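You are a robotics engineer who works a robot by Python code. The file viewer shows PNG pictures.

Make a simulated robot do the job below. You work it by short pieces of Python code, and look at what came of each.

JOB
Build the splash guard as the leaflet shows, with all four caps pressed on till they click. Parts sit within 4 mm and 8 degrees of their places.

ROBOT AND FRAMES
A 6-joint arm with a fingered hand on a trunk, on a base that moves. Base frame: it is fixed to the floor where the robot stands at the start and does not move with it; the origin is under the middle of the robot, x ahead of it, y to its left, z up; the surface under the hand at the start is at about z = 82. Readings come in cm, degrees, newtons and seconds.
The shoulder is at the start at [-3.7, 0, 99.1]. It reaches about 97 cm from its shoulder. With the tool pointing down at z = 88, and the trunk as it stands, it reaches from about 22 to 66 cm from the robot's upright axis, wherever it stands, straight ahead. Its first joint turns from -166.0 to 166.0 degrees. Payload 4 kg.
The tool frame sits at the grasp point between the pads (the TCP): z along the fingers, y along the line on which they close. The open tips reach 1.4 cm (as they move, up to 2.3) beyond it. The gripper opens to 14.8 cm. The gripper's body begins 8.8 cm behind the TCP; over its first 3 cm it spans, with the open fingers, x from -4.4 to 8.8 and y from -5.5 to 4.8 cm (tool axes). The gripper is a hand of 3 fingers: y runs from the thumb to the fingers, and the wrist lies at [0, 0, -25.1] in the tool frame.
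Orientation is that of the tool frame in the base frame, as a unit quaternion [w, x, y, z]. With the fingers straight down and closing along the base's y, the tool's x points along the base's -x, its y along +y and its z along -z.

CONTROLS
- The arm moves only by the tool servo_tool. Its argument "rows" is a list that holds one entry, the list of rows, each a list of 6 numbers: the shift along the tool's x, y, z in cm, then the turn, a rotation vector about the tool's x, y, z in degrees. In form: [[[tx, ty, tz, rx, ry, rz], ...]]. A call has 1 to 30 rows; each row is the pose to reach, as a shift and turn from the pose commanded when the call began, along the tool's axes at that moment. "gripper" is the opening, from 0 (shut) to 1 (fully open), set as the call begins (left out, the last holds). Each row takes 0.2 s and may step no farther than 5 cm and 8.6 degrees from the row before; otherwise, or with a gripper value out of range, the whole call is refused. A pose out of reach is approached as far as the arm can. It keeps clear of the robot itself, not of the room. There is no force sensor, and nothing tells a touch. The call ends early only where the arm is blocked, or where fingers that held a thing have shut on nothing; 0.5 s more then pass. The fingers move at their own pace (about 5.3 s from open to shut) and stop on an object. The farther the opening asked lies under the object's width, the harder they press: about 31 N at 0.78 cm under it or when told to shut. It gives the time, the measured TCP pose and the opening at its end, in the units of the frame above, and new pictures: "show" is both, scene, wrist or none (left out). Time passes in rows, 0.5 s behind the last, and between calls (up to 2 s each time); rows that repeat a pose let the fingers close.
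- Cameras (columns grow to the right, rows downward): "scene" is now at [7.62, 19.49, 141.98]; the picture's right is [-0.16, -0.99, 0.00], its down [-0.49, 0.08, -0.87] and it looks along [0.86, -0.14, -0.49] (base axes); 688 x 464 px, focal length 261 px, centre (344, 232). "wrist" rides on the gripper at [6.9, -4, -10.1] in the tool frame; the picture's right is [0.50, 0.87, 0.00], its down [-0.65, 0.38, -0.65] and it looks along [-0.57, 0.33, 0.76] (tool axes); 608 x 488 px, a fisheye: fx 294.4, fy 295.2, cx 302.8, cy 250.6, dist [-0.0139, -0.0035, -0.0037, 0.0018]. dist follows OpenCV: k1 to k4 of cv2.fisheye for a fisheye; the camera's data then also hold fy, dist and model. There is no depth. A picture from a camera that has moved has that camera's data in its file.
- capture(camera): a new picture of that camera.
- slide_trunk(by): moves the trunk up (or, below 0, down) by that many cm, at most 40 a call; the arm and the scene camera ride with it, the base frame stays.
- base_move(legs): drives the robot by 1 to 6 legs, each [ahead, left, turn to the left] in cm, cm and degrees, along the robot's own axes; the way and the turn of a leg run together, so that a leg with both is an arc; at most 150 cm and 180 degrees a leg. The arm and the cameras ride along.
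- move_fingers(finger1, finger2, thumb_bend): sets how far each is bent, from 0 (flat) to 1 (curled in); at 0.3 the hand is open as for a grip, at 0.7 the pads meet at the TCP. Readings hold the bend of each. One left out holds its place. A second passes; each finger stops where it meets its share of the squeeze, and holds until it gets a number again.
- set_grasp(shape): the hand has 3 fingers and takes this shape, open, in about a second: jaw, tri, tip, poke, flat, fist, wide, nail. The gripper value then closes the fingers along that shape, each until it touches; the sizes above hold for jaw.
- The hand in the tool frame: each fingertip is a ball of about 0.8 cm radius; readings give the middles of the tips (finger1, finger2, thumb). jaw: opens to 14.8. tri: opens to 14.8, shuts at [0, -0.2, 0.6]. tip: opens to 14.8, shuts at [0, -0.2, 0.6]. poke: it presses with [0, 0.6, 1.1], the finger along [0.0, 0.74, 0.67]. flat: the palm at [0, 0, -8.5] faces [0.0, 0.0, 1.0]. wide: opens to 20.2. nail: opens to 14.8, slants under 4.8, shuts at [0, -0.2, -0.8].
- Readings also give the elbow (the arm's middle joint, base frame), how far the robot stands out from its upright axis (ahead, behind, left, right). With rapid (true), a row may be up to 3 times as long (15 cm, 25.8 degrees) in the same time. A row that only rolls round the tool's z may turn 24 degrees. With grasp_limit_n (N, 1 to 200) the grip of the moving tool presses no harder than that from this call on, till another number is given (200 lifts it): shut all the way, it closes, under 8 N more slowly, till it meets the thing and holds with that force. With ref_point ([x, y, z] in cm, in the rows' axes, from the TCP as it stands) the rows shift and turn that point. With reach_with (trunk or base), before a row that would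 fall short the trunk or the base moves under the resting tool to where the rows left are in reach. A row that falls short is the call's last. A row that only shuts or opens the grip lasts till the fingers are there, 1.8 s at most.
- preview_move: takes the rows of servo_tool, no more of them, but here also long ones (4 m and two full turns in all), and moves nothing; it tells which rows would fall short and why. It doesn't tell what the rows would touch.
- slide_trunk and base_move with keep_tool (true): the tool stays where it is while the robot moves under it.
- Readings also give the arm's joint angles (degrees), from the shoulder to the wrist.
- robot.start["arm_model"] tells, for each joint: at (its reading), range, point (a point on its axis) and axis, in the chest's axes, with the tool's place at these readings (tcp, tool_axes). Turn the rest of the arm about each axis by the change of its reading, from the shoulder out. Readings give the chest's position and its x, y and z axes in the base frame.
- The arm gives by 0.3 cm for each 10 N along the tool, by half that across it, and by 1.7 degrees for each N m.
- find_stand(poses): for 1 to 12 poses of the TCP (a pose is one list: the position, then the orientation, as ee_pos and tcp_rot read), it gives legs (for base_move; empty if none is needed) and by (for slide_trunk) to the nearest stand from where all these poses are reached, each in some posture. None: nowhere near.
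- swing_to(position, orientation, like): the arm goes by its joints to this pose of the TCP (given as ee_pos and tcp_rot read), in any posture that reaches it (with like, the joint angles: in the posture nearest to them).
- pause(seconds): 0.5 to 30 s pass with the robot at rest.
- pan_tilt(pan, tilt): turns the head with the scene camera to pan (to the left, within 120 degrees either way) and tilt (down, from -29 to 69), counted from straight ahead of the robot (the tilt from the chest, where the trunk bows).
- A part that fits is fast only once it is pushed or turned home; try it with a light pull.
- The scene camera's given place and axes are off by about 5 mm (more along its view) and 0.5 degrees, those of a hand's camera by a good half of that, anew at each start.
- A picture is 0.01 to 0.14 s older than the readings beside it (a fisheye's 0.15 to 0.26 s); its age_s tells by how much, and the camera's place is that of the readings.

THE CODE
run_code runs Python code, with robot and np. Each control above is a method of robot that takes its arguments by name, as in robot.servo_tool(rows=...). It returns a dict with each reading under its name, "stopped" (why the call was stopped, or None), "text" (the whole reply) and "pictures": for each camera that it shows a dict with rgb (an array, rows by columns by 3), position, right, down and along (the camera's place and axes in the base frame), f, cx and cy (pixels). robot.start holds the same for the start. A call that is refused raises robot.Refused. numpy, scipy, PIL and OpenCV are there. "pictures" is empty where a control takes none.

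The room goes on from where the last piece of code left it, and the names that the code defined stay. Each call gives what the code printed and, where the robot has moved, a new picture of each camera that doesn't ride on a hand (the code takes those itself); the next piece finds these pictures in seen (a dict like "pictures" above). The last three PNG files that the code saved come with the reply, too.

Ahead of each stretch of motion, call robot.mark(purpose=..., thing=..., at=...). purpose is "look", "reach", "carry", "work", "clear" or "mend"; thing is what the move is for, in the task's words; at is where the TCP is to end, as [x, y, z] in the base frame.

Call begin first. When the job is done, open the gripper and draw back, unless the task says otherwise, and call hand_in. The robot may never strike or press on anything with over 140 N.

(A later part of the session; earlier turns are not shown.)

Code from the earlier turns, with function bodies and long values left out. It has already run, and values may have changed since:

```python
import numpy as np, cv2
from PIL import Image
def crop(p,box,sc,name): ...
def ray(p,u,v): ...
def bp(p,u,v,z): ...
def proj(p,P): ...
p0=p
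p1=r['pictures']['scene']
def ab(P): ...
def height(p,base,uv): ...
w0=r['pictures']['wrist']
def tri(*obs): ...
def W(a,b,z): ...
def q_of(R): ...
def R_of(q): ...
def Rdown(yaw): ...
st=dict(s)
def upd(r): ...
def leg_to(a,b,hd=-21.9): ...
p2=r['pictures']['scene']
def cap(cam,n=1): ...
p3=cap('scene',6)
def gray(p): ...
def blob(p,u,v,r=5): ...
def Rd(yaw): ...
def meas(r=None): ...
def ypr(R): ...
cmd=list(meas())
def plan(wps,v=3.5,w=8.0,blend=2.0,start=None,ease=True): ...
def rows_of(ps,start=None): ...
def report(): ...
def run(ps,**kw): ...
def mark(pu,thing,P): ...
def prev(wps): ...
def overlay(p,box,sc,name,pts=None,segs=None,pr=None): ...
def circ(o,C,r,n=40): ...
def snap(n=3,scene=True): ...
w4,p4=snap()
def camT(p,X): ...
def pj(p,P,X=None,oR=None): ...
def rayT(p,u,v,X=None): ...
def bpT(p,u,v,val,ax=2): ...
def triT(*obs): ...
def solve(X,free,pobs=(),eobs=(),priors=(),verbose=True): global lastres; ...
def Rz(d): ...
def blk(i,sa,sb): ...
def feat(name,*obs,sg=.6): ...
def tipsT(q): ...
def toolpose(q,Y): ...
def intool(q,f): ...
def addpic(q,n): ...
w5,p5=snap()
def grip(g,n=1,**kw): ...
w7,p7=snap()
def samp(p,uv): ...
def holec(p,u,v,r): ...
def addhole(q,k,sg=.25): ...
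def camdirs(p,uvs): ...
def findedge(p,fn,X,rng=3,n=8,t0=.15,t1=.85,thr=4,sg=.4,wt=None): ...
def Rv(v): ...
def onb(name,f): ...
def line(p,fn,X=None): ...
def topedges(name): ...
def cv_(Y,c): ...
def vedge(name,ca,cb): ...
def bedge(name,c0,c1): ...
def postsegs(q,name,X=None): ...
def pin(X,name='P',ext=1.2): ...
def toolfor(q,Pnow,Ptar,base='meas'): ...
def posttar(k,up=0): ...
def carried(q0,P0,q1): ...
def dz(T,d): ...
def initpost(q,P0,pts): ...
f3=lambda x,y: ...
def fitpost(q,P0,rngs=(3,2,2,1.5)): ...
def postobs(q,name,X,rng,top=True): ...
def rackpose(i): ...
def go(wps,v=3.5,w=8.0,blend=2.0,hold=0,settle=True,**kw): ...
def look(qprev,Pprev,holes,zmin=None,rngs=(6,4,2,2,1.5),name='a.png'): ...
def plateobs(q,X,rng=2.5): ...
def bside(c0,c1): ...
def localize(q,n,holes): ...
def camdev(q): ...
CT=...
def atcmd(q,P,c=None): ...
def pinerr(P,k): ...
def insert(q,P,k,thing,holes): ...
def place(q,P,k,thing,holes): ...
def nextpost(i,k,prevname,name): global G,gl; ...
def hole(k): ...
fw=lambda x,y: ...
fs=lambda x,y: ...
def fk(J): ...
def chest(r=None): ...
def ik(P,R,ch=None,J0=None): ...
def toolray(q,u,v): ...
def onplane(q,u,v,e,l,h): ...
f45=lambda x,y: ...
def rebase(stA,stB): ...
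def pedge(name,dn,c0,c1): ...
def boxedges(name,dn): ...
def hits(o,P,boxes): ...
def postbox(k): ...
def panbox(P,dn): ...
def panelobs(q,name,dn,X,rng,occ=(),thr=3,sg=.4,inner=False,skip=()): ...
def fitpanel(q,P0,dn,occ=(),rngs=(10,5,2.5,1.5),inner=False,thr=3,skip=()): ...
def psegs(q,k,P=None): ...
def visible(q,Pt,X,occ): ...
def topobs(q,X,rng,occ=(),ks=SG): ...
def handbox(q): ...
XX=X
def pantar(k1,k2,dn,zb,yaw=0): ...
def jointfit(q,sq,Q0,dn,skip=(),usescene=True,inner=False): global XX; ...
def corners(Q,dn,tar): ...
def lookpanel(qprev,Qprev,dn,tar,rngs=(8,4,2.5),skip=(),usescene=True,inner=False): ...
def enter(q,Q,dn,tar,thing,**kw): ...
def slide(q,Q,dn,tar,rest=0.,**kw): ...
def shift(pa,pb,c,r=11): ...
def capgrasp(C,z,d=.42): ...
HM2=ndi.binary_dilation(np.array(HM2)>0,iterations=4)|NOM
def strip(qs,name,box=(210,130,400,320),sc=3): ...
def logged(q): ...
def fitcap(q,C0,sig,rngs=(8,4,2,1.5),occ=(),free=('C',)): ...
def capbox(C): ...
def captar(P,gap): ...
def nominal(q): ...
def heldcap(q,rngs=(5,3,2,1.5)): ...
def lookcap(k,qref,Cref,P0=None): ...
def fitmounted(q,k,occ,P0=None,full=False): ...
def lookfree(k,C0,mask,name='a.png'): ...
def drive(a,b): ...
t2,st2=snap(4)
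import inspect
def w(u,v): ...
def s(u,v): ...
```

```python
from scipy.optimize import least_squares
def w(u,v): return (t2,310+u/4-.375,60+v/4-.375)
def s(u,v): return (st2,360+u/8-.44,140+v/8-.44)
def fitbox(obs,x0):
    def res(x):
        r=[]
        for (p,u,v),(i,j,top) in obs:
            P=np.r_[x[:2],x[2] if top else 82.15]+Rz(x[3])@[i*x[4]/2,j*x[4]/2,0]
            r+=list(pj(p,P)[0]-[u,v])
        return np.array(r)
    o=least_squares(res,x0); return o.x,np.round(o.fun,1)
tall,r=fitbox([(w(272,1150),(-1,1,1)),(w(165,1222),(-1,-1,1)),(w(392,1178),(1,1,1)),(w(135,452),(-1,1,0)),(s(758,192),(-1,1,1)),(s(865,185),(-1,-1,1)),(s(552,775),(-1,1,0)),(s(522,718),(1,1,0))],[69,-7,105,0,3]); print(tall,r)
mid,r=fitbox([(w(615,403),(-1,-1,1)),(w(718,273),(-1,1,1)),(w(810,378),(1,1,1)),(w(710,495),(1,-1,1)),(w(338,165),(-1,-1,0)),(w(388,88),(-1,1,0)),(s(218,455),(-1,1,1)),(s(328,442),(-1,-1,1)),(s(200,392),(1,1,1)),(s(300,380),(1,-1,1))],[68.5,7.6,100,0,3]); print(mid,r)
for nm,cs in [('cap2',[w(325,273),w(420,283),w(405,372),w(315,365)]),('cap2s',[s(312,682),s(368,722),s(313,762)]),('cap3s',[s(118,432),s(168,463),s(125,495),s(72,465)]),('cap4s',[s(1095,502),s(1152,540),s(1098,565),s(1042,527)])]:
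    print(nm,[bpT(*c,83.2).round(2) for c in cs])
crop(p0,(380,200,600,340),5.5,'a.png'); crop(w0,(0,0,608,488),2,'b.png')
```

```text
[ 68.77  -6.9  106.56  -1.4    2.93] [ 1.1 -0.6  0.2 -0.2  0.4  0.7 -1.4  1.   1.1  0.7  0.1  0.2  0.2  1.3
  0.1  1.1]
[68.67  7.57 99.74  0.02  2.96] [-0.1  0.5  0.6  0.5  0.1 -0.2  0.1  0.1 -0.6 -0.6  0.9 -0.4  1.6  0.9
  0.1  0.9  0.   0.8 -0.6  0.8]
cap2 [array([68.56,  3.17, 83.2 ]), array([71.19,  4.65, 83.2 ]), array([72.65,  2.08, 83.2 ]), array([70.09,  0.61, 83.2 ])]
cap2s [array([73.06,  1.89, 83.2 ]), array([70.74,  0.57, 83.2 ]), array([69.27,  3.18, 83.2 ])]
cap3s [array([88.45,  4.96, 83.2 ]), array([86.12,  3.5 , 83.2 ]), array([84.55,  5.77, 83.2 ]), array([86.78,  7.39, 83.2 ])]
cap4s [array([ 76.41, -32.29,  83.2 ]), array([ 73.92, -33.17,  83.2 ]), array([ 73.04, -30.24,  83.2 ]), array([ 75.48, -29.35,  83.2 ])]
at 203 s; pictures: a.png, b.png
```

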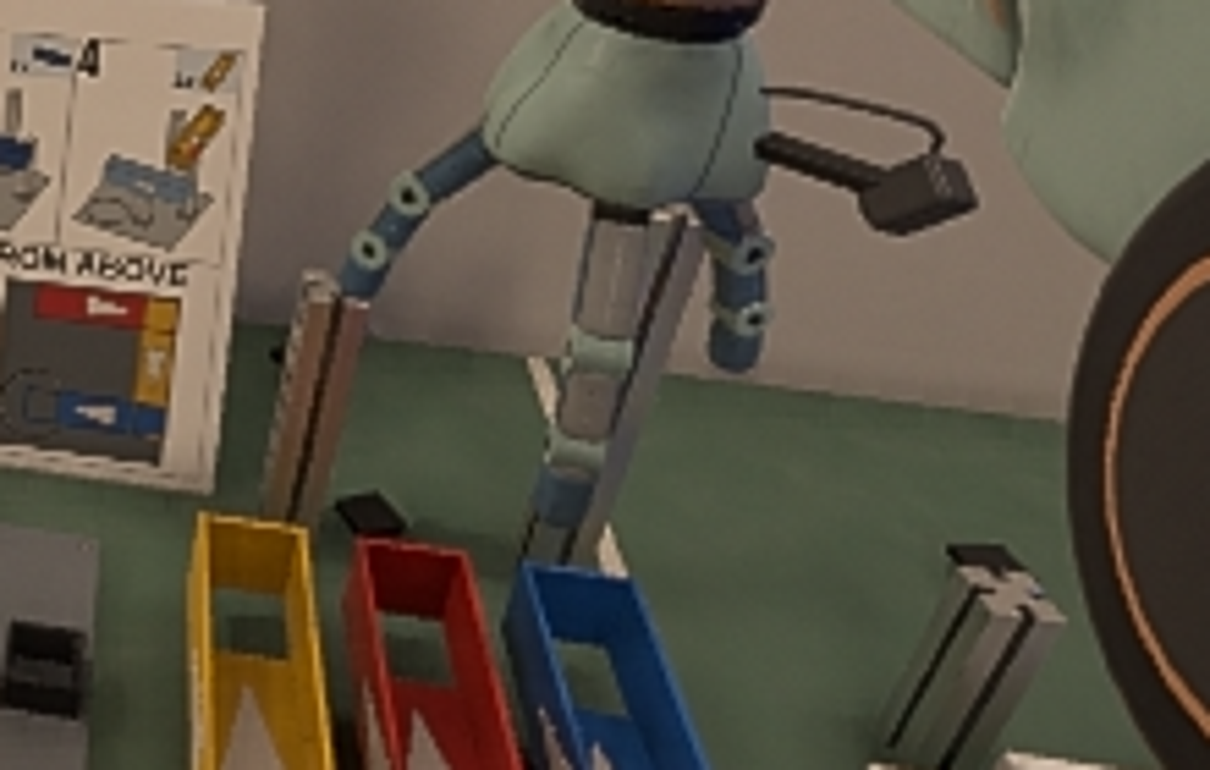

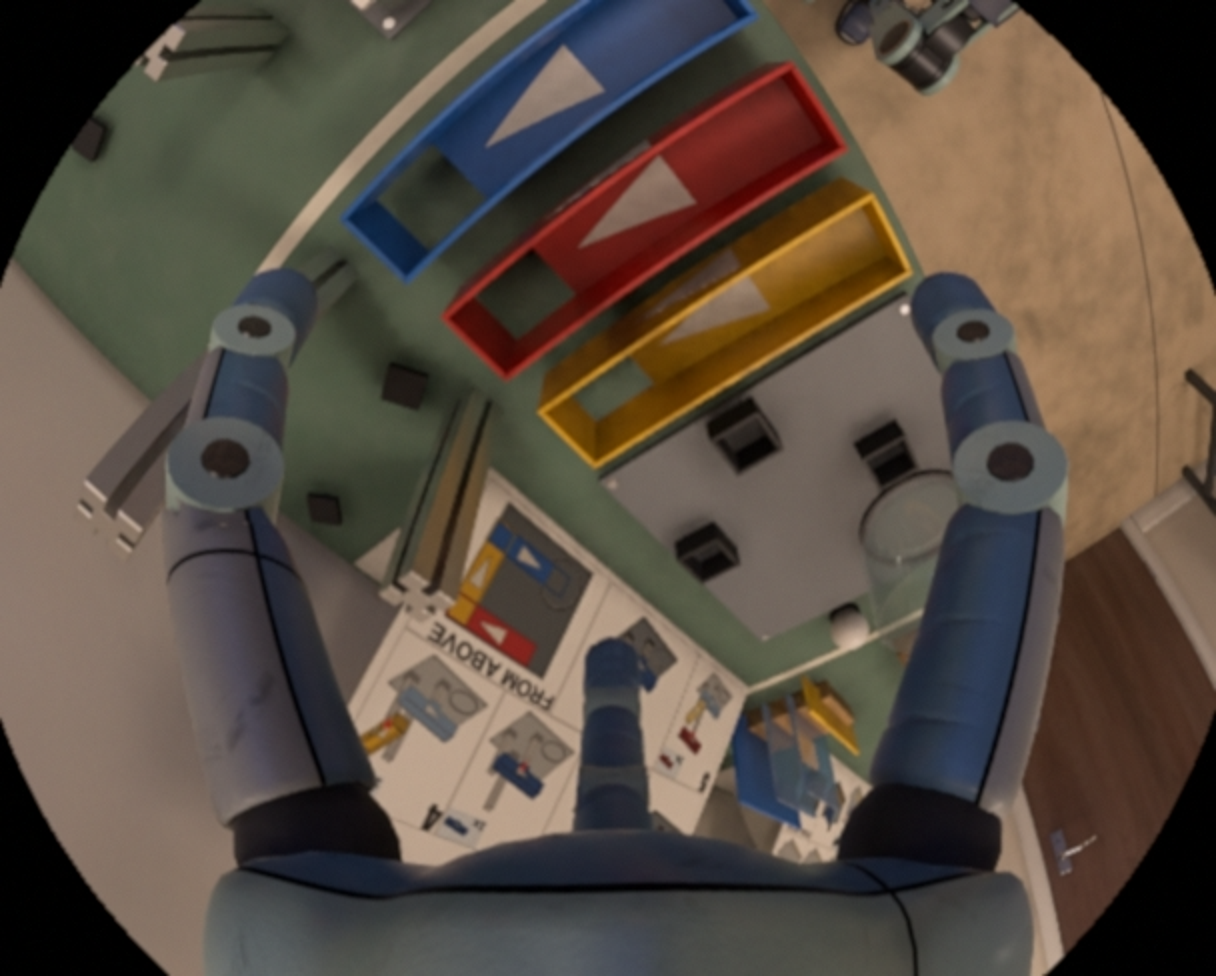

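```python
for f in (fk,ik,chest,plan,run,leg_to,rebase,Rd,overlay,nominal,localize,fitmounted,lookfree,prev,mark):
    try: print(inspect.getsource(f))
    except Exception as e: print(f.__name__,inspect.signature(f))
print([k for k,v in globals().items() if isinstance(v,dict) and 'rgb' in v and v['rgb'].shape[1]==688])
crop(st2,(0,0,688,464),2,'a.png')
```

```text
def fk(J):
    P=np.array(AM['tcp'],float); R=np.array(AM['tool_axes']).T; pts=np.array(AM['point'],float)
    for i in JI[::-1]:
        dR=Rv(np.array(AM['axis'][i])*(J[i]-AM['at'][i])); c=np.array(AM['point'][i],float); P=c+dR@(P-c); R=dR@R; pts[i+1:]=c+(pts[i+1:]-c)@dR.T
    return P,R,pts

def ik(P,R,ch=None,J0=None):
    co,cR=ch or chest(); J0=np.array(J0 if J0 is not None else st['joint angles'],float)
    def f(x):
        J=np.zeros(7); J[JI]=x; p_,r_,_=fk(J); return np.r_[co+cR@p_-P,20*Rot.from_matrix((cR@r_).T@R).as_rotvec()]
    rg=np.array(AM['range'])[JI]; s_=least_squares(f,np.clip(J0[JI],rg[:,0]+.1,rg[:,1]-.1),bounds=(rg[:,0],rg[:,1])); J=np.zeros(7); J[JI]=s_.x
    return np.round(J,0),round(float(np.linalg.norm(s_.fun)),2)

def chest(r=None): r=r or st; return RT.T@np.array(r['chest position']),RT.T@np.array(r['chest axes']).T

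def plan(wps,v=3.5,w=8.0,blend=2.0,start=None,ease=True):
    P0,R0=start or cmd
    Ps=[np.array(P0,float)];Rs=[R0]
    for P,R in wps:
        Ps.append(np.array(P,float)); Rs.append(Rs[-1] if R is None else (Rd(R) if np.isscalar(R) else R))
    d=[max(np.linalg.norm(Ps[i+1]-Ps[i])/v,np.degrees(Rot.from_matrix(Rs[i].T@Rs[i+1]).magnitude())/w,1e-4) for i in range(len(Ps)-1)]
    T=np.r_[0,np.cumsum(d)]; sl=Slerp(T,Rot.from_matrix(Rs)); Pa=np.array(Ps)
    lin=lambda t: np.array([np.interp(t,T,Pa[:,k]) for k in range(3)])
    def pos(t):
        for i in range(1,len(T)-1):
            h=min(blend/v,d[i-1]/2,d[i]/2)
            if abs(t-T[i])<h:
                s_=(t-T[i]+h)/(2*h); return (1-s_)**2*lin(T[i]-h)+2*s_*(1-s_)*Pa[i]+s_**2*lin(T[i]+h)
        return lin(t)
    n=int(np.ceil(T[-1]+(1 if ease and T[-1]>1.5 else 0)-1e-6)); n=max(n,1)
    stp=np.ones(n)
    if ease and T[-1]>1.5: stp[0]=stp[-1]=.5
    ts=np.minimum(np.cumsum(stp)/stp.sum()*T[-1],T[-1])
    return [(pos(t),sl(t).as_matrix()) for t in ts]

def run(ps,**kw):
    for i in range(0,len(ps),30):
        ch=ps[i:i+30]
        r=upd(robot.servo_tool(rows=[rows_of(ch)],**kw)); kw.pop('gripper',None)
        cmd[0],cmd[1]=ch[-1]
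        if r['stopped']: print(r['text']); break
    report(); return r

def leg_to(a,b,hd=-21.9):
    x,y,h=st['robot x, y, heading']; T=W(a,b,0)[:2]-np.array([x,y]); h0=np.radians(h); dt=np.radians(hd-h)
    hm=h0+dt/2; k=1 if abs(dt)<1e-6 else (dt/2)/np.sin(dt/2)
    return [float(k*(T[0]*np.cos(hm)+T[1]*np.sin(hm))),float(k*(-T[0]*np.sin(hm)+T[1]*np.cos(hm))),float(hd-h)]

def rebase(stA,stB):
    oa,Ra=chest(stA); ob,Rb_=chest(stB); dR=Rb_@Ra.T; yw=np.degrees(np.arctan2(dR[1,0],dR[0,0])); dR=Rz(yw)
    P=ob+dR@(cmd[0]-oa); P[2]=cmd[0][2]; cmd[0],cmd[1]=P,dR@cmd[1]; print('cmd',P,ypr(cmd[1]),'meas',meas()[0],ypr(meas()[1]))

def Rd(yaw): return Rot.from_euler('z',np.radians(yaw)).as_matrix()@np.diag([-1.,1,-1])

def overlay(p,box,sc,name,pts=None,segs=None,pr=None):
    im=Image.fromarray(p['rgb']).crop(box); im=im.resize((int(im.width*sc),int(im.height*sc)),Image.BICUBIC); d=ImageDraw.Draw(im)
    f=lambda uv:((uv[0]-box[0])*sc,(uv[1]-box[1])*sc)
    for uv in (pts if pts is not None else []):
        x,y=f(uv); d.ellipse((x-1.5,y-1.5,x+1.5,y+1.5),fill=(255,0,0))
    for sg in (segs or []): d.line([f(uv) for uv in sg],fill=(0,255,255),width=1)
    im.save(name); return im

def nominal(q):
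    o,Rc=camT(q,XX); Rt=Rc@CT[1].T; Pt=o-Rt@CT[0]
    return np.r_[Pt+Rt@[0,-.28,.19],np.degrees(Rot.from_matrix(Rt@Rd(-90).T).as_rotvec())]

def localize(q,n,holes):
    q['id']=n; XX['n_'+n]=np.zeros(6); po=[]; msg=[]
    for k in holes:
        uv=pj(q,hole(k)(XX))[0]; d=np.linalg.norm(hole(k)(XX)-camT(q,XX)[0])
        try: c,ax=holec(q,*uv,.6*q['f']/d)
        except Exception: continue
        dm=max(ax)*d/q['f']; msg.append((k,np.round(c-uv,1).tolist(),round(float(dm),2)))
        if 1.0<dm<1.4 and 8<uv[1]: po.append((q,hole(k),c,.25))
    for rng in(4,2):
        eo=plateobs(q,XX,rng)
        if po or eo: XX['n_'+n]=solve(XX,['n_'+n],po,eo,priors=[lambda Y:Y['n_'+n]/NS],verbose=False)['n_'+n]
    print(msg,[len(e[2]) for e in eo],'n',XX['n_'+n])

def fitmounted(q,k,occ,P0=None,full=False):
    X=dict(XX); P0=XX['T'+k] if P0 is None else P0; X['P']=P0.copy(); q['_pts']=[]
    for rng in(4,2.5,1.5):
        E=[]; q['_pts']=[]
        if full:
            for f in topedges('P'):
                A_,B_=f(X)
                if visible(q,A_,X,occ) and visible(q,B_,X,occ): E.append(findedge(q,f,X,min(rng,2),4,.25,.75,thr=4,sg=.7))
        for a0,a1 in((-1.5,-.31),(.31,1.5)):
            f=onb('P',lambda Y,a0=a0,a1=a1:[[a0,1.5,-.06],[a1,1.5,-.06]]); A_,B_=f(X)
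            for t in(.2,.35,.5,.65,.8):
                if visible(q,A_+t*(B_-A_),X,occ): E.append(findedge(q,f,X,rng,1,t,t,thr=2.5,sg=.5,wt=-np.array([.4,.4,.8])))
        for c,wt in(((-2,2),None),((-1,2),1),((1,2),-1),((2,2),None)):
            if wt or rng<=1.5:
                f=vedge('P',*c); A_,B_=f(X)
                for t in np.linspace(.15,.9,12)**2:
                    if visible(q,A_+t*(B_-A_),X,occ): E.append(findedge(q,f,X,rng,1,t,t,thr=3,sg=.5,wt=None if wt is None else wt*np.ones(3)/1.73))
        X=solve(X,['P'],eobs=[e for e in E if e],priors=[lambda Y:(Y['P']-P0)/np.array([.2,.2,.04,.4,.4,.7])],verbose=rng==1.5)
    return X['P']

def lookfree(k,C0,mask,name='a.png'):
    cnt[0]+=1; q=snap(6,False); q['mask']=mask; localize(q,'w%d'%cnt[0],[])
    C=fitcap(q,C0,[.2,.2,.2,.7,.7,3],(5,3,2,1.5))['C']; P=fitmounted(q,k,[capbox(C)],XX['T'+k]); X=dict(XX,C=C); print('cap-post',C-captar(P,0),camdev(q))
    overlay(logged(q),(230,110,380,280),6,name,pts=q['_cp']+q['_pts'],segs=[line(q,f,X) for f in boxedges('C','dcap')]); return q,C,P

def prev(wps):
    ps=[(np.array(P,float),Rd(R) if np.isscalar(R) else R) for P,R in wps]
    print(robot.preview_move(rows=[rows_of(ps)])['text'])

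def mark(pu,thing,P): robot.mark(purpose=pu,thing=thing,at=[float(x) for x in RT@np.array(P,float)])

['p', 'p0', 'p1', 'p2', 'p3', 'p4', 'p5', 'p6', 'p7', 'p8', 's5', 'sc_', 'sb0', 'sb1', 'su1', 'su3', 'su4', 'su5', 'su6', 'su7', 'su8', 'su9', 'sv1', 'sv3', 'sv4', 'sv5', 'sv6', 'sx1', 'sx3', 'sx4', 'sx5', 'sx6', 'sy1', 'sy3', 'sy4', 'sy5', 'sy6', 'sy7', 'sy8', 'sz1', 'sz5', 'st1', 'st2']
at 203 s; pictures: a.png
```

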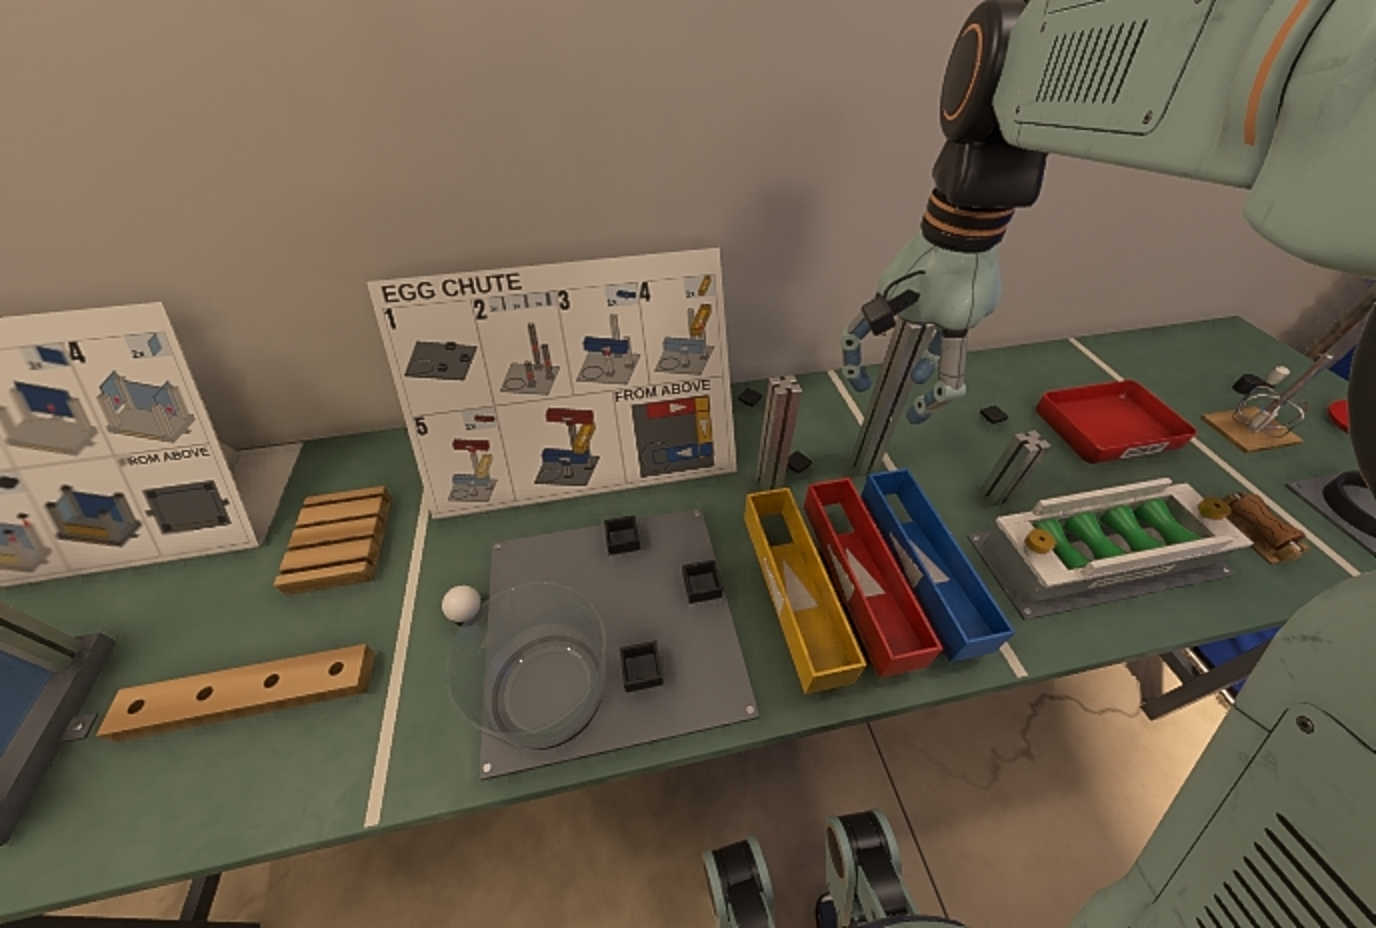

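```python
ims=[p0,p1,p2,p3,p4,p5]
M=np.vstack([np.hstack([ims[2*i]['rgb'],ims[2*i+1]['rgb']]) for i in range(3)]); Image.fromarray(M).save('a.png')
for q in ims: print(camT(q,XX)[0])
```

```text
[  0.53  20.85 141.75]
[ -7.    27.83 139.63]
[ 11.24 107.42 139.64]
[ 14.28  98.02 138.7 ]
[ 14.26  98.02 138.7 ]
[ 14.28  98.04 138.7 ]
at 203 s; pictures: a.png
```

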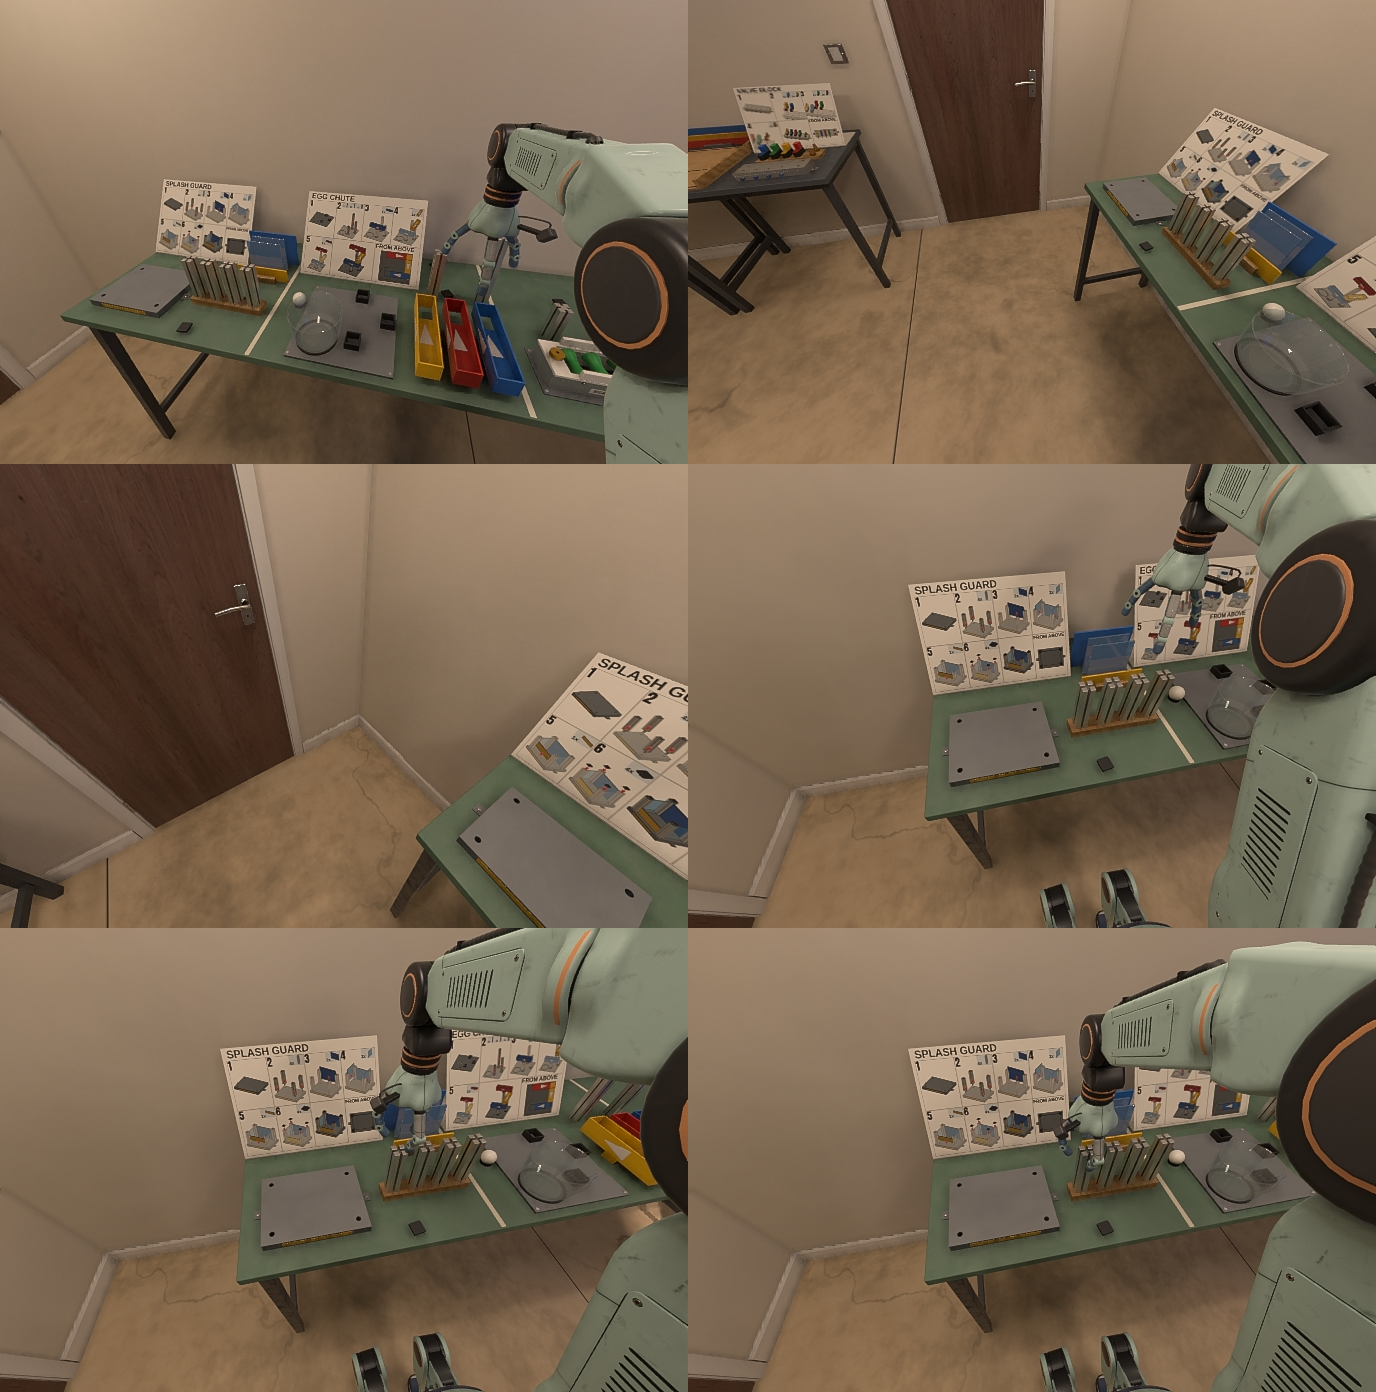

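```python
def seg(q,A,B,n=12): return pj(q,np.linspace(A,B,n))
i1=overlay(p2,(320,220,480,370),5,'x.png',segs=[seg(p2,[a,150,0],[a,260,0]) for a in (91,101,111)])
i2=overlay(p3,(90,260,250,410),5,'x.png',segs=[seg(p3,[a,130,0],[a,260,0]) for a in (91,101,111)])
Image.fromarray(np.hstack([np.array(i1),np.array(i2)])).save('a.png')
print(bpT(p2,359,723,0),bpT(p2,445,808-464,0),bpT(p2,359,723-464,0),bpT(p3,806-688,797-464,0),bpT(p3,925-688,780-464,0))
print('corner',triT((p2,359,716-464),(p3,793-688,790-464)))
print('leaflet top right',triT((st2,719/2,248/2),(p0,433,199)), 'bottom',triT((st2,736/2,471/2),(p0,419,289),(t2,446,86)))
print('back edge',[bpT(st2,u/2,v/2,82.15).round(1) for u,v in((742,381),(832,370),(1072,338),(303,444))])
def w(u,v): return (t2,u/2,v/2)
def s(u,v): return (st2,250+u/3.5,80+v/3.5)
for nm,a_,b_ in [('red L',(723,183),(540,567)),('red R',(665,272),(612,557)),('blue L',(636,314),(645,550)),('blue R',(587,393),(713,540)),('yel L',(818,53),(433,583)),('yel R',(758,137),(507,574))]: print(nm,triT(w(*a_),s(*b_)))
print('stand foot',bpT(t2,310+862/4,60+437/4,82.15))
```

```text
[-4.6  77.43  0.  ] [ 93.36 131.2    0.  ] [ 91.84 207.58   0.  ] [ 90.28 206.36   0.  ] [ 88.03 144.81   0.  ]
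corner (array([ 85.32, 199.84,  17.7 ]), [0.05, 0.05])
leaflet top right (array([ 90.54,  10.13, 107.07]), [0.76, 0.76]) bottom (array([71.  , 11.62, 83.07]), [0.18, 0.17, 0.03])
back edge [array([91.5,  5.2, 82.2]), array([ 91.3, -11.1,  82.2]), array([ 91.6, -59. ,  82.2]), array([90. , 74.8, 82.2])]
red L (array([61.75,  5.23, 89.16]), [0.09, 0.09])
red R (array([61.78, -0.07, 89.08]), [0.07, 0.07])
blue L (array([61.68, -2.54, 89.37]), [0.02, 0.02])
blue R (array([61.84, -7.9 , 89.08]), [0.09, 0.09])
yel L (array([61.81, 13.1 , 89.17]), [0.08, 0.08])
yel R (array([61.73,  7.86, 89.16]), [0.09, 0.09])
stand foot [90.81 11.9  82.15]
at 203 s; pictures: x.png, a.png
```

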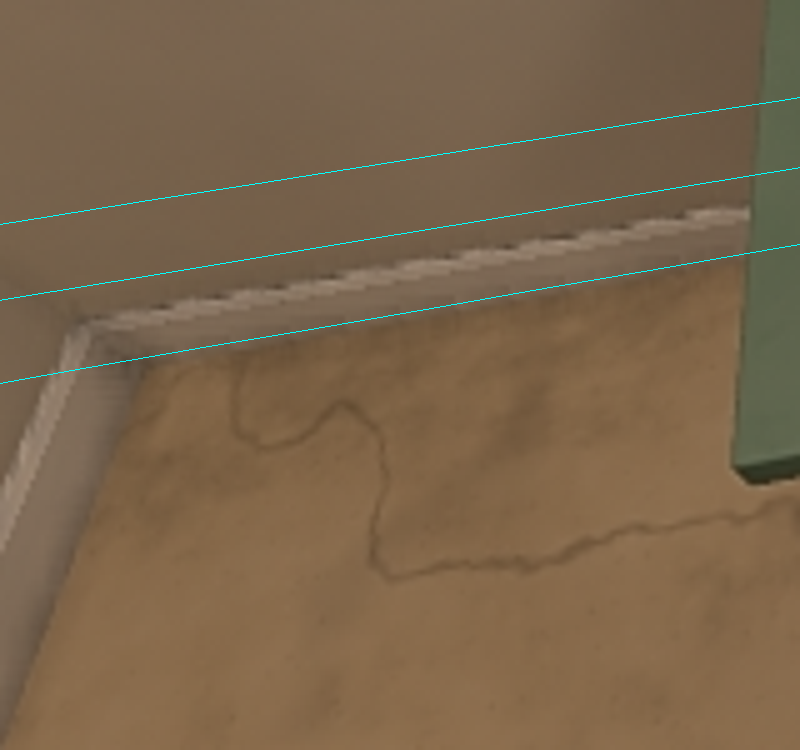

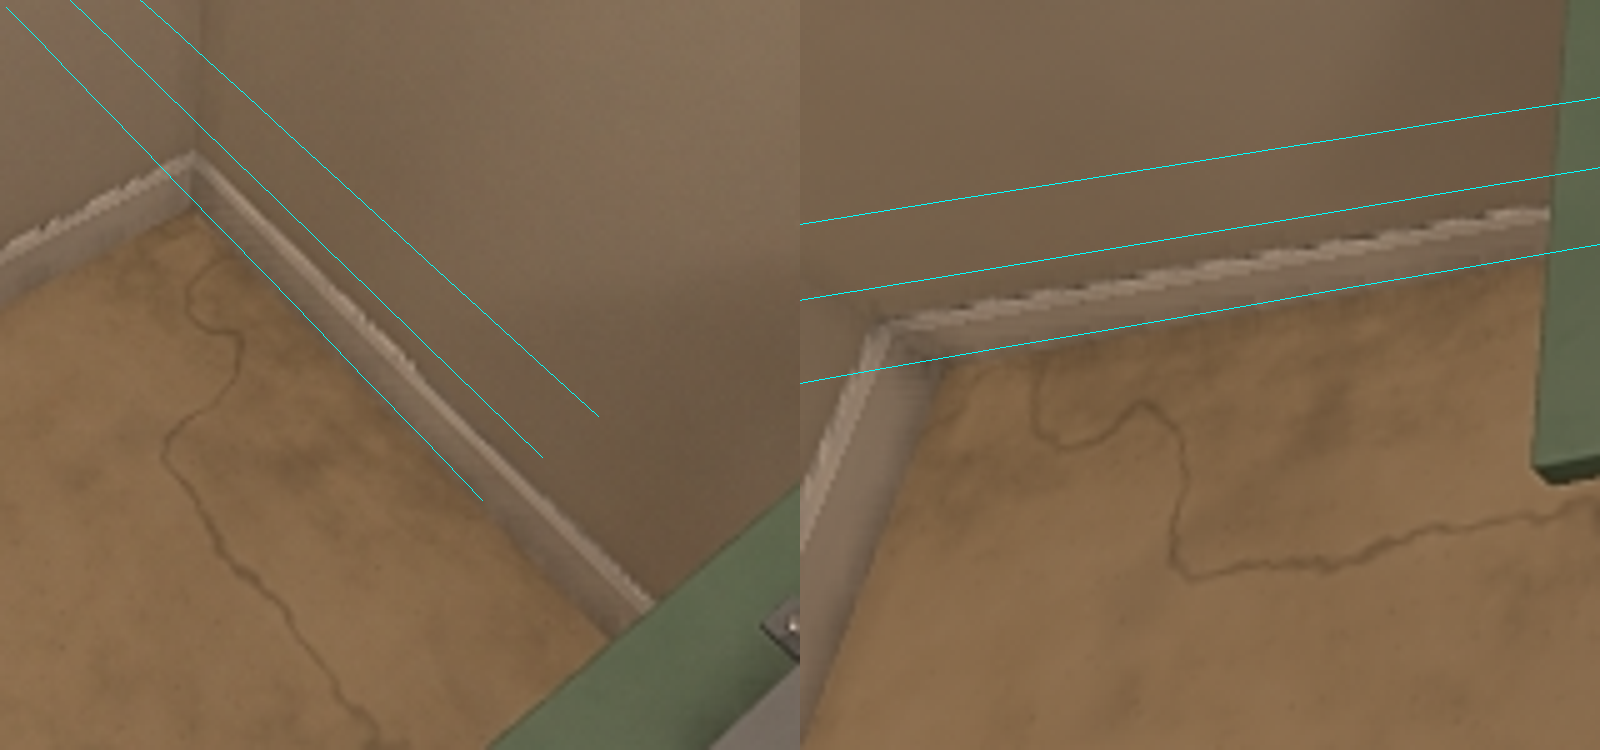

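```python
def toolray(q,u,v):
    o,Rc=camT(q,XX); P=bpT(q,u,v,o[2]-10); d=Rc.T@(P-o); return CT[0],CT[1]@d
def thumbpt(q,u,v,off=1.0):
    o,d=toolray(q,u,v); t=(off-o[0])/d[0]; return o+t*d
print('g.37',thumbpt(t2,423/2,397/2,.85),thumbpt(t2,267/2,459/2,1.0))
print('g1',thumbpt(w0,254/2,327/2,.85),thumbpt(w0,225/2,459/2,1.0))
def ring(r,z,n=24): t=np.linspace(0,2*np.pi,n+1); return np.c_[r*np.cos(t),r*np.sin(t),np.full(n+1,z)]
def showhand(q,name,sc=6):
    P,R=meas(q['st']) if 'st' in q else meas(robot.start); sg=[]
    for r,z in((4.8,-8.5),(4.8,-11),(4.8,-13.6),(3.3,-16),(3.3,-18),(4.5,-19),(4.5,-22),(4.5,-25.1)): sg.append(pj(q,P+ring(r,z)@R.T))
    sg.append(pj(q,P+np.array([[0,0,0],[0,0,-25.1]])@R.T))
    c=pj(q,P+R@[0,0,-14])[0].astype(int); return overlay(q,(c[0]-70,c[1]-100,c[0]+70,c[1]+80),sc,name,segs=sg)
Image.fromarray(np.hstack([np.array(showhand(q,'a.png',4.5)) for q in (st2,p5,p0)])).save('a.png')
```

```text
g.37 [ 0.85 -4.44 -1.39] [ 1.   -6.09 -4.45]
g1 [ 0.85 -7.9  -1.52] [ 1.   -6.61 -4.77]
at 203 s; pictures: a.png
```

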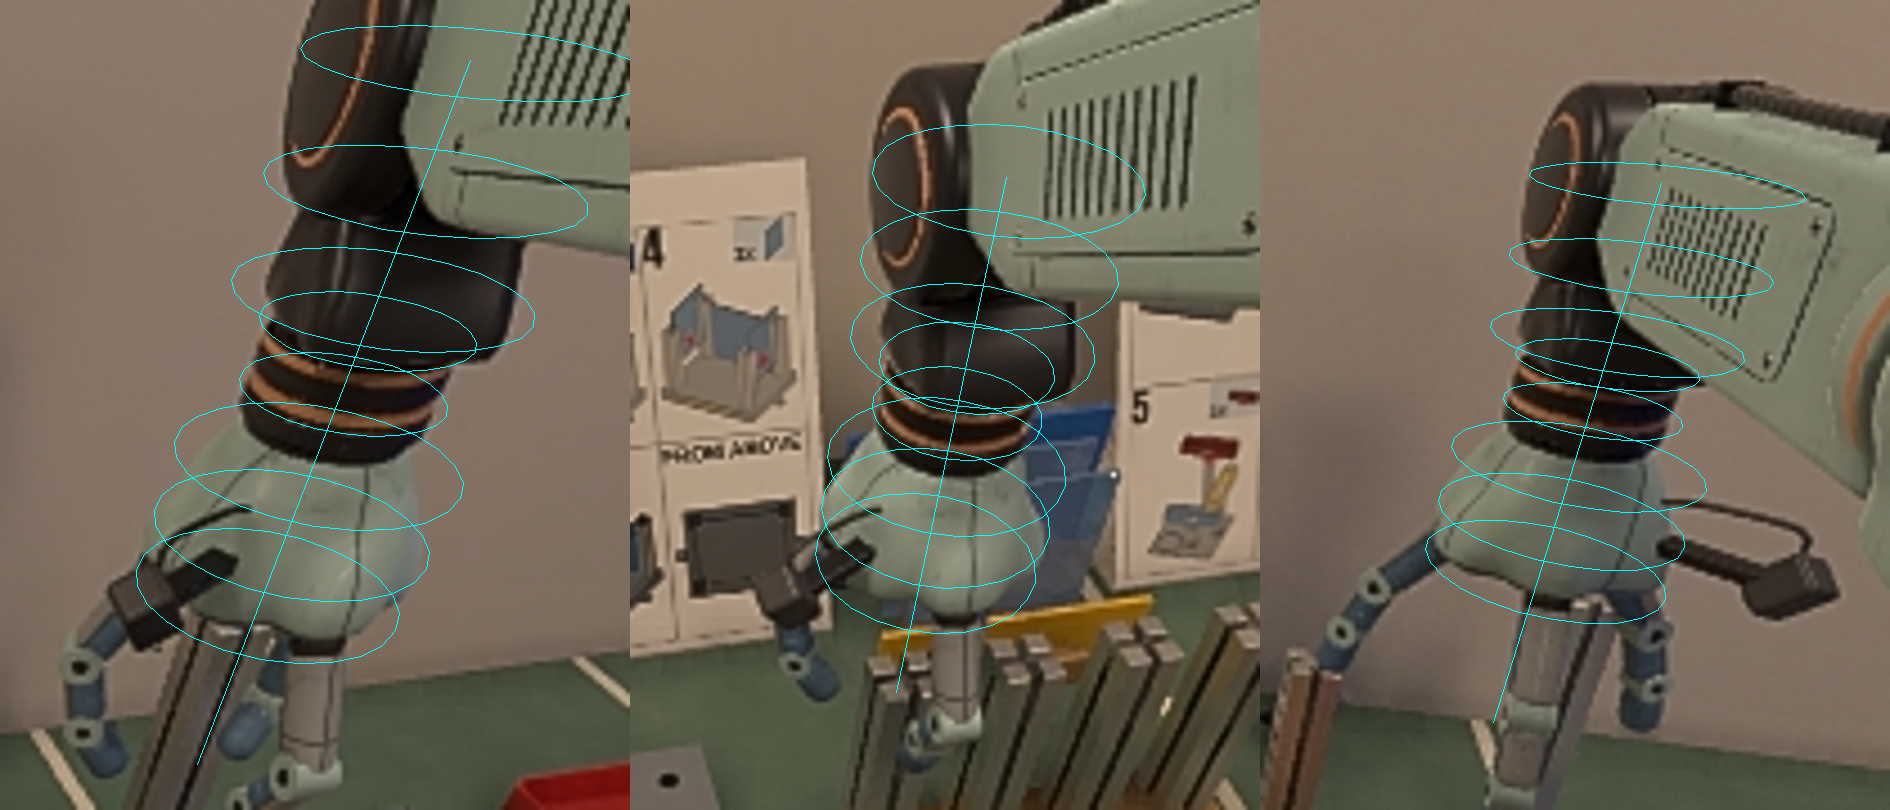

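```python
def fchain(r):
    t=(r-3.5)/4.7; D=np.array([r+.94+t*(-.3-.94),-1.39-.13*t]); B=np.array([3.2,-9.7]); L1,L2=6.0,3.48
    d=np.linalg.norm(D-B); e=(D-B)/d; x=(L1**2-L2**2+d*d)/(2*d); h=np.sqrt(max(L1**2-x*x,0)); K=B+x*e+h*np.array([e[1],-e[0]])
    return B,K,D,np.array([r,.58])
print([fchain(r)[1].round(2) for r in(1,2.6,3.5,5,6.5,8.2)])
def handsph(rs):
    S=[];N=[]
    if np.isscalar(rs): rs=[rs]*3
    for nm,th,r in zip(('f1','f2','th'),(30,150,270),rs):
        e=np.array([np.cos(np.radians(th)),np.sin(np.radians(th)),0]); n=np.array([-e[1],e[0],0]); c=[e*p_[0]+[0,0,p_[1]] for p_ in fchain(r)]
        for i,rad in enumerate((1.05,.9,.8)):
            for t in np.linspace(0,1,7): S.append(np.r_[c[i]+t*(c[i+1]-c[i]),rad]); N.append(nm)
        for cc,rad,hw in((c[1],.95,1.0),(c[2],.85,.85)):
            for t in np.linspace(0,2*np.pi,12,endpoint=False):
                for sg in(-1,1): S.append(np.r_[cc+rad*(e*np.cos(t)+np.array([0,0,np.sin(t)]))+sg*hw*n,0]); N.append(nm+'k')
        e2=Rz(120)@e
        for t in np.linspace(0,1,8):
            for z in(-9.6,-10.4,-11.2): S.append(np.r_[3.2*(e+t*(e2-e))+[0,0,z],1.75]); N.append('palm')
    for z in np.arange(-11,-17.6,-.8): S.append([0,0,z,3.5 if z>-14 else 3.3]); N.append('neck')
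    S.append([7.4,-4.3,-11,2]); N.append('cam')
    for t in np.linspace(.4,1,6): S.append([7.4*t,-4.3*t,-11.3,1]); N.append('cam')
    for z in(-17.5,-19,-21):
        for p_ in ring(4.6,z): S.append(np.r_[p_,0]); N.append('block')
    S.append([0,0,-25.1,5.7]); N.append('wrist')
    return np.array(S,float),N
OB={'tall':([67.27,-8.4,82],[70.27,-5.4,106.7]),'mid':([67.17,6.07,82],[70.17,9.07,99.9]),'short':([58.3,-24,82],[61.7,-20.6,93.2]),'trough':([36,-8,82],[62,13.2,89.3]),'wall':([91.5,-200,0],[200,300,300])}
for i in range(10): OB['leaf%d'%i]=([70.8+1.6*i,11.5,82],[91,57,85.5+2.5*i])
def clear(P,R,rs,ch=None,J0=None):
    S,N=handsph(rs) if not isinstance(rs,tuple) else rs; Q=P+S[:,:3]@R.T; rad=S[:,3]; N=list(N); out={}
    if ch is not None:
        J,e=ik(P,R,ch,J0); pts=ch[0]+fk(J)[2]@ch[1].T; out['J']=(J.tolist(),e); t=np.linspace(0,1,12)
        Q=np.vstack([Q,pts[5]+t[:,None]*(pts[4]-pts[5])]); rad=np.r_[rad,5+3*t]; N+=['fore']*12
    for k,(lo,hi) in OB.items():
        d=np.maximum(lo-Q,Q-hi); d=np.linalg.norm(np.maximum(d,0),axis=1)+np.minimum(d.max(1),0)-rad; i=d.argmin(); k=k.rstrip('0123456789')
        if k not in out or d[i]<out[k][0]: out[k]=(round(float(d[i]),2),N[i])
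    return out
def dirv(t): return np.array([np.cos(np.radians(t)),np.sin(np.radians(t)),0])
def lean(t,ang): return Rv(np.cross([0,0,1],dirv(t))*ang)
t2['mask']=HM2
C2=fitcap(t2,[70.6,2.63,83.2,0,0,30],[.3,.3,.02,.3,.3,4],(3,2,1.5))['C']; print(C2)
print('now',clear(cmd[0],cmd[1],3.5,chest()))
for off in(0,.7,1.3):
  for tl in(0,4):
    th=C2[5]+30; R=lean(C2[5]-90,tl)@Rd(th+90); P=C2[:3]+off*dirv(C2[5]-90)+[0,0,.33]
    print(off,tl,clear(P,R,3.5,chest(),[10,30,0,80,0,70,110]))
print({k:np.round(v,2).tolist() for k,v in XX.items() if not k.startswith('n_')})
```

```text
[array([ 4.89, -3.94]), array([ 5.72, -4.25]), array([ 6.1 , -4.45]), array([ 6.59, -4.75]), array([ 6.86, -4.95]), array([ 6.57, -4.74])]
rms [None, 0.42, 0.31]
  C [70.82  2.54 83.2   0.    0.01 29.22] +- [0.03 0.02 0.02 0.3  0.3  1.25]
[70.82  2.54 83.2   0.    0.01 29.22]
now {'J': ([14.0, 2.0, 0.0, 89.0, 3.0, 78.0, -14.0], 0.0), 'tall': (4.79, 'f2k'), 'mid': (8.12, 'f1'), 'short': (20.3, 'f2'), 'trough': (15.32, 'f1'), 'wall': (26.53, 'wrist'), 'leaf': (20.07, 'f1k')}
0 0 {'J': ([7.0, 29.0, 0.0, 84.0, 2.0, 56.0, 113.0], 0.0), 'tall': (2.49, 'wrist'), 'mid': (0.05, 'palm'), 'short': (20.21, 'f1k'), 'trough': (1.67, 'f2'), 'wall': (10.13, 'cam'), 'leaf': (2.39, 'thk')}
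0 4 {'J': ([9.0, 31.0, 0.0, 81.0, 6.0, 59.0, 110.0], 0.0), 'tall': (1.12, 'wrist'), 'mid': (0.72, 'palm'), 'short': (20.09, 'f1k'), 'trough': (1.82, 'f2'), 'wall': (9.76, 'cam'), 'leaf': (2.69, 'thk')}
0.7 0 {'J': ([8.0, 30.0, 0.0, 82.0, 2.0, 56.0, 112.0], 0.0), 'tall': (1.93, 'wrist'), 'mid': (0.75, 'palm'), 'short': (19.92, 'f1k'), 'trough': (2.01, 'f2'), 'wall': (9.78, 'cam'), 'leaf': (3.0, 'thk')}
0.7 4 {'J': ([9.0, 32.0, 0.0, 80.0, 6.0, 60.0, 109.0], 0.0), 'tall': (0.64, 'wrist'), 'mid': (1.42, 'palm'), 'short': (19.81, 'f1k'), 'trough': (2.16, 'f2'), 'wall': (9.41, 'cam'), 'leaf': (3.28, 'thk')}
1.3 0 {'J': ([8.0, 30.0, 0.0, 81.0, 2.0, 57.0, 112.0], 0.0), 'tall': (1.47, 'wrist'), 'mid': (1.16, 'block'), 'short': (19.69, 'f1k'), 'trough': (2.3, 'f2'), 'wall': (9.49, 'cam'), 'leaf': (3.53, 'thk')}
1.3 4 {'J': ([10.0, 32.0, 0.0, 79.0, 6.0, 61.0, 109.0], 0.0), 'tall': (0.25, 'wrist'), 'mid': (2.02, 'palm'), 'short': (19.58, 'f1k'), 'trough': (2.46, 'f2'), 'wall': (9.12, 'cam'), 'leaf': (3.81, 'thk')}
{'camw': [-0.12, -0.08, -0.0, -0.14, -0.12, -0.21], 'cams': [0.24, -0.14, 0.71, 0.46, -0.34, -0.21], 'post1': [51.19, 78.75, 0.37], 'post2': [51.24, 72.54, 0.37], 'post3': [51.26, 66.33, 0.13], 'post4': [51.28, 60.14, 0.03], 'pz': [98.25, 0.9], 'base': [51.11, 98.89, 84.34, 0.28, 7.01, 9.99], 'f_cap': [39.95, 75.8, 83.14], 'f_leafR': [70.92, 74.77, 82.55], 'f_eggL': [70.9, 53.6, 82.66], 'f_screw': [64.59, 44.59, 82.71], 'f_ball': [56.39, 47.9, 84.26], 'h': [0.9, 1.0], 'f_jw30': [7.71, -1.74], 'f_jw31': [6.53, -4.87], 'f_jw41': [5.9, -4.4], 'pd': [1.49, 0.31, 13.91], 'f_scrR': [51.06, 85.26, 83.12], 'f_leafL': [70.82, 116.77, 82.32], 'bd': [9.5, 12.5], 'be': [9.5, 12.49, 9.49, 12.5], 'dblue': [0.2, 9.19, 13.0], 'dc': [0.25, 6.2, 13.0], 'dy': [0.24, 9.2, 4.8], 'TBL': [58.07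, 108.87, 98.32, -0.0, -0.0, -0.35], 'TBR': [58.17, 88.93, 98.31, 0.0, 0.0, 0.33], 'TFL': [44.05, 108.86, 98.32, -0.0, 0.0, 0.32], 'TFR': [44.17, 88.86, 98.32, 0.0, -0.0, 0.45], 'dcap': [1.49, 1.49, 0.64]}
at 203 s; pictures: none, as the robot has not moved
```

```python
HS=handsph(3.5)
res=[]
for off in(1.0,1.3):
  for dy in(-5,0,5):
    for tl in(0,2,3,4):
      for td in(-40,-20,0,20):
        R=lean(td,tl)@Rd(C2[5]+120+dy); P=C2[:3]+off*dirv(C2[5]-90+dy)+[0,0,.33]; c=clear(P,R,HS); res.append((min(v[0] for v in c.values()),off,dy,tl,td,c['tall'],c['mid']))
for r in sorted(res,reverse=True)[:14]: print(r)
print([r for r in res if r[1]==1.3 and r[2]==0 and r[3] in(2,3)])
```

```text
(1.52, 1.0, 0, 4, -20, (1.54, 'wrist'), (1.52, 'neck'))
(1.5, 1.3, 5, 4, 0, (2.03, 'wrist'), (1.5, 'block'))
(1.48, 1.0, 5, 4, -20, (1.61, 'wrist'), (1.48, 'palm'))
(1.48, 1.0, -5, 4, -20, (1.48, 'wrist'), (1.51, 'block'))
(1.46, 1.3, 5, 4, -20, (1.46, 'wrist'), (1.78, 'block'))
(1.44, 1.3, 5, 3, 0, (1.88, 'wrist'), (1.44, 'block'))
(1.44, 1.3, 5, 3, -20, (1.44, 'wrist'), (1.57, 'block'))
(1.43, 1.3, 0, 4, 0, (1.94, 'wrist'), (1.43, 'block'))
(1.43, 1.3, -5, 4, 0, (1.86, 'wrist'), (1.43, 'block'))
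(1.4, 1.0, 0, 3, -20, (1.55, 'wrist'), (1.4, 'neck'))
(1.39, 1.3, 0, 3, 0, (1.79, 'wrist'), (1.39, 'block'))
(1.39, 1.0, -5, 3, -20, (1.49, 'wrist'), (1.39, 'block'))
(1.38, 1.3, 5, 2, -20, (1.45, 'wrist'), (1.38, 'block'))
(1.37, 1.3, 0, 4, -20, (1.37, 'wrist'), (1.72, 'block'))
[(1.08, 1.3, 0, 2, -40, (1.08, 'wrist'), (1.52, 'block')), (1.37, 1.3, 0, 2, -20, (1.37, 'wrist'), (1.47, 'block')), (1.37, 1.3, 0, 2, 0, (1.66, 'wrist'), (1.37, 'block')), (1.23, 1.3, 0, 2, 20, (1.92, 'wrist'), (1.23, 'block')), (0.92, 1.3, 0, 3, -40, (0.92, 'wrist'), (1.75, 'block')), (1.36, 1.3, 0, 3, -20, (1.36, 'wrist'), (1.61, 'block')), (1.39, 1.3, 0, 3, 0, (1.79, 'wrist'), (1.39, 'block')), (1.19, 1.3, 0, 3, 20, (2.18, 'wrist'), (1.19, 'block'))]
at 203 s; pictures: none, as the robot has not moved
```

```python
def pathclear(ps,rs,ch=None):
    hs=handsph(rs); J=st['joint angles']; best={}; ch=ch or chest(); emax=0
    for i,(P,R) in enumerate(ps):
        c=clear(P,R,hs,ch,J); J,e=c.pop('J'); emax=max(e,emax)
        for k,v in c.items():
            if k not in best or v[0]<best[k][0]: best[k]=(v[0],v[1],i)
    print(len(ps),'rows',best,'J',J,'ikerr',emax)
def grasp2(C,z): return (np.r_[C[:2],z]+1.2*dirv(C[5]-90), lean(-15,3)@Rd(C[5]+120))
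G2=grasp2(C2,83.6)
wps=[((62.5,1,110.5),-125),((76,1.5,110),-195),((77,1,101),G2[1]),((75.5,1.0,89),G2[1])]
pathclear(plan(wps,3.5,8,3),3.5); prev(wps)
```

```text
21 rows {'tall': (4.08, 'block', 20), 'mid': (4.0, 'f2', 18), 'short': (20.63, 'f2', 0), 'trough': (7.79, 'f2', 20), 'wall': (3.58, 'cam', 16), 'leaf': (3.99, 'thk', 19)} J [8.0, 36.0, 0.0, 61.0, 2.0, 74.0, 112.0] ikerr 0.0
every row is in reach
fingertips at the last pose, as now bent (base frame): [[70.7, -30.7, 88.4], [67.0, -25.8, 88.6], [73.1, -25.0, 88.4]]
at 203 s; pictures: scene
```

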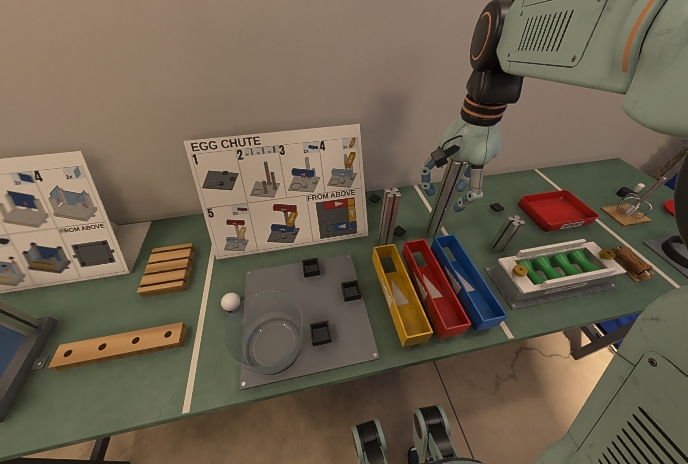

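```python
mark('reach','second cap',G2[0])
go(wps,3.5,8,3,hold=1)
t3,st3=snap(5); t3['mask']=HM2
def boxsegs(q,lo,hi):
    c=[[lo[0],lo[1]],[hi[0],lo[1]],[hi[0],hi[1]],[lo[0],hi[1]]]; o=[]
    for i in range(4):
        o+=[seg(q,c[i]+[82.15],c[i]+[hi[2]]),seg(q,c[i]+[82.15],c[i-1]+[82.15]),seg(q,c[i]+[hi[2]],c[i-1]+[hi[2]])]
    return o
def capsegs(q,C): return [line(q,f,dict(XX,C=np.array(C,float))) for f in boxedges('C','dcap')]
overlay(t3,(0,0,608,488),2,'a.png',segs=boxsegs(t3,*OB['tall'])+boxsegs(t3,*OB['mid'])+capsegs(t3,C2)); crop(st3,(330,40,560,280),4,'b.png')
```

```text
t 208.2 tcp [75.52  0.9  89.14] ypr [149.27   2.82   0.68] | err [ 0.02 -0.1   0.14] [ 0.07 -0.08 -0.1 ] | w 5.53 tips [[3.02, 1.78, 0.63], [-3.07, 1.86, 0.62], [0.0, -3.54, 0.6]] J [8.3, 36.1, 0.0, 61.1, 2.0, 74.3, 112.1] trunk [-14.0, 17.7] stop None
at 208 s; pictures: scene, a.png, b.png
```

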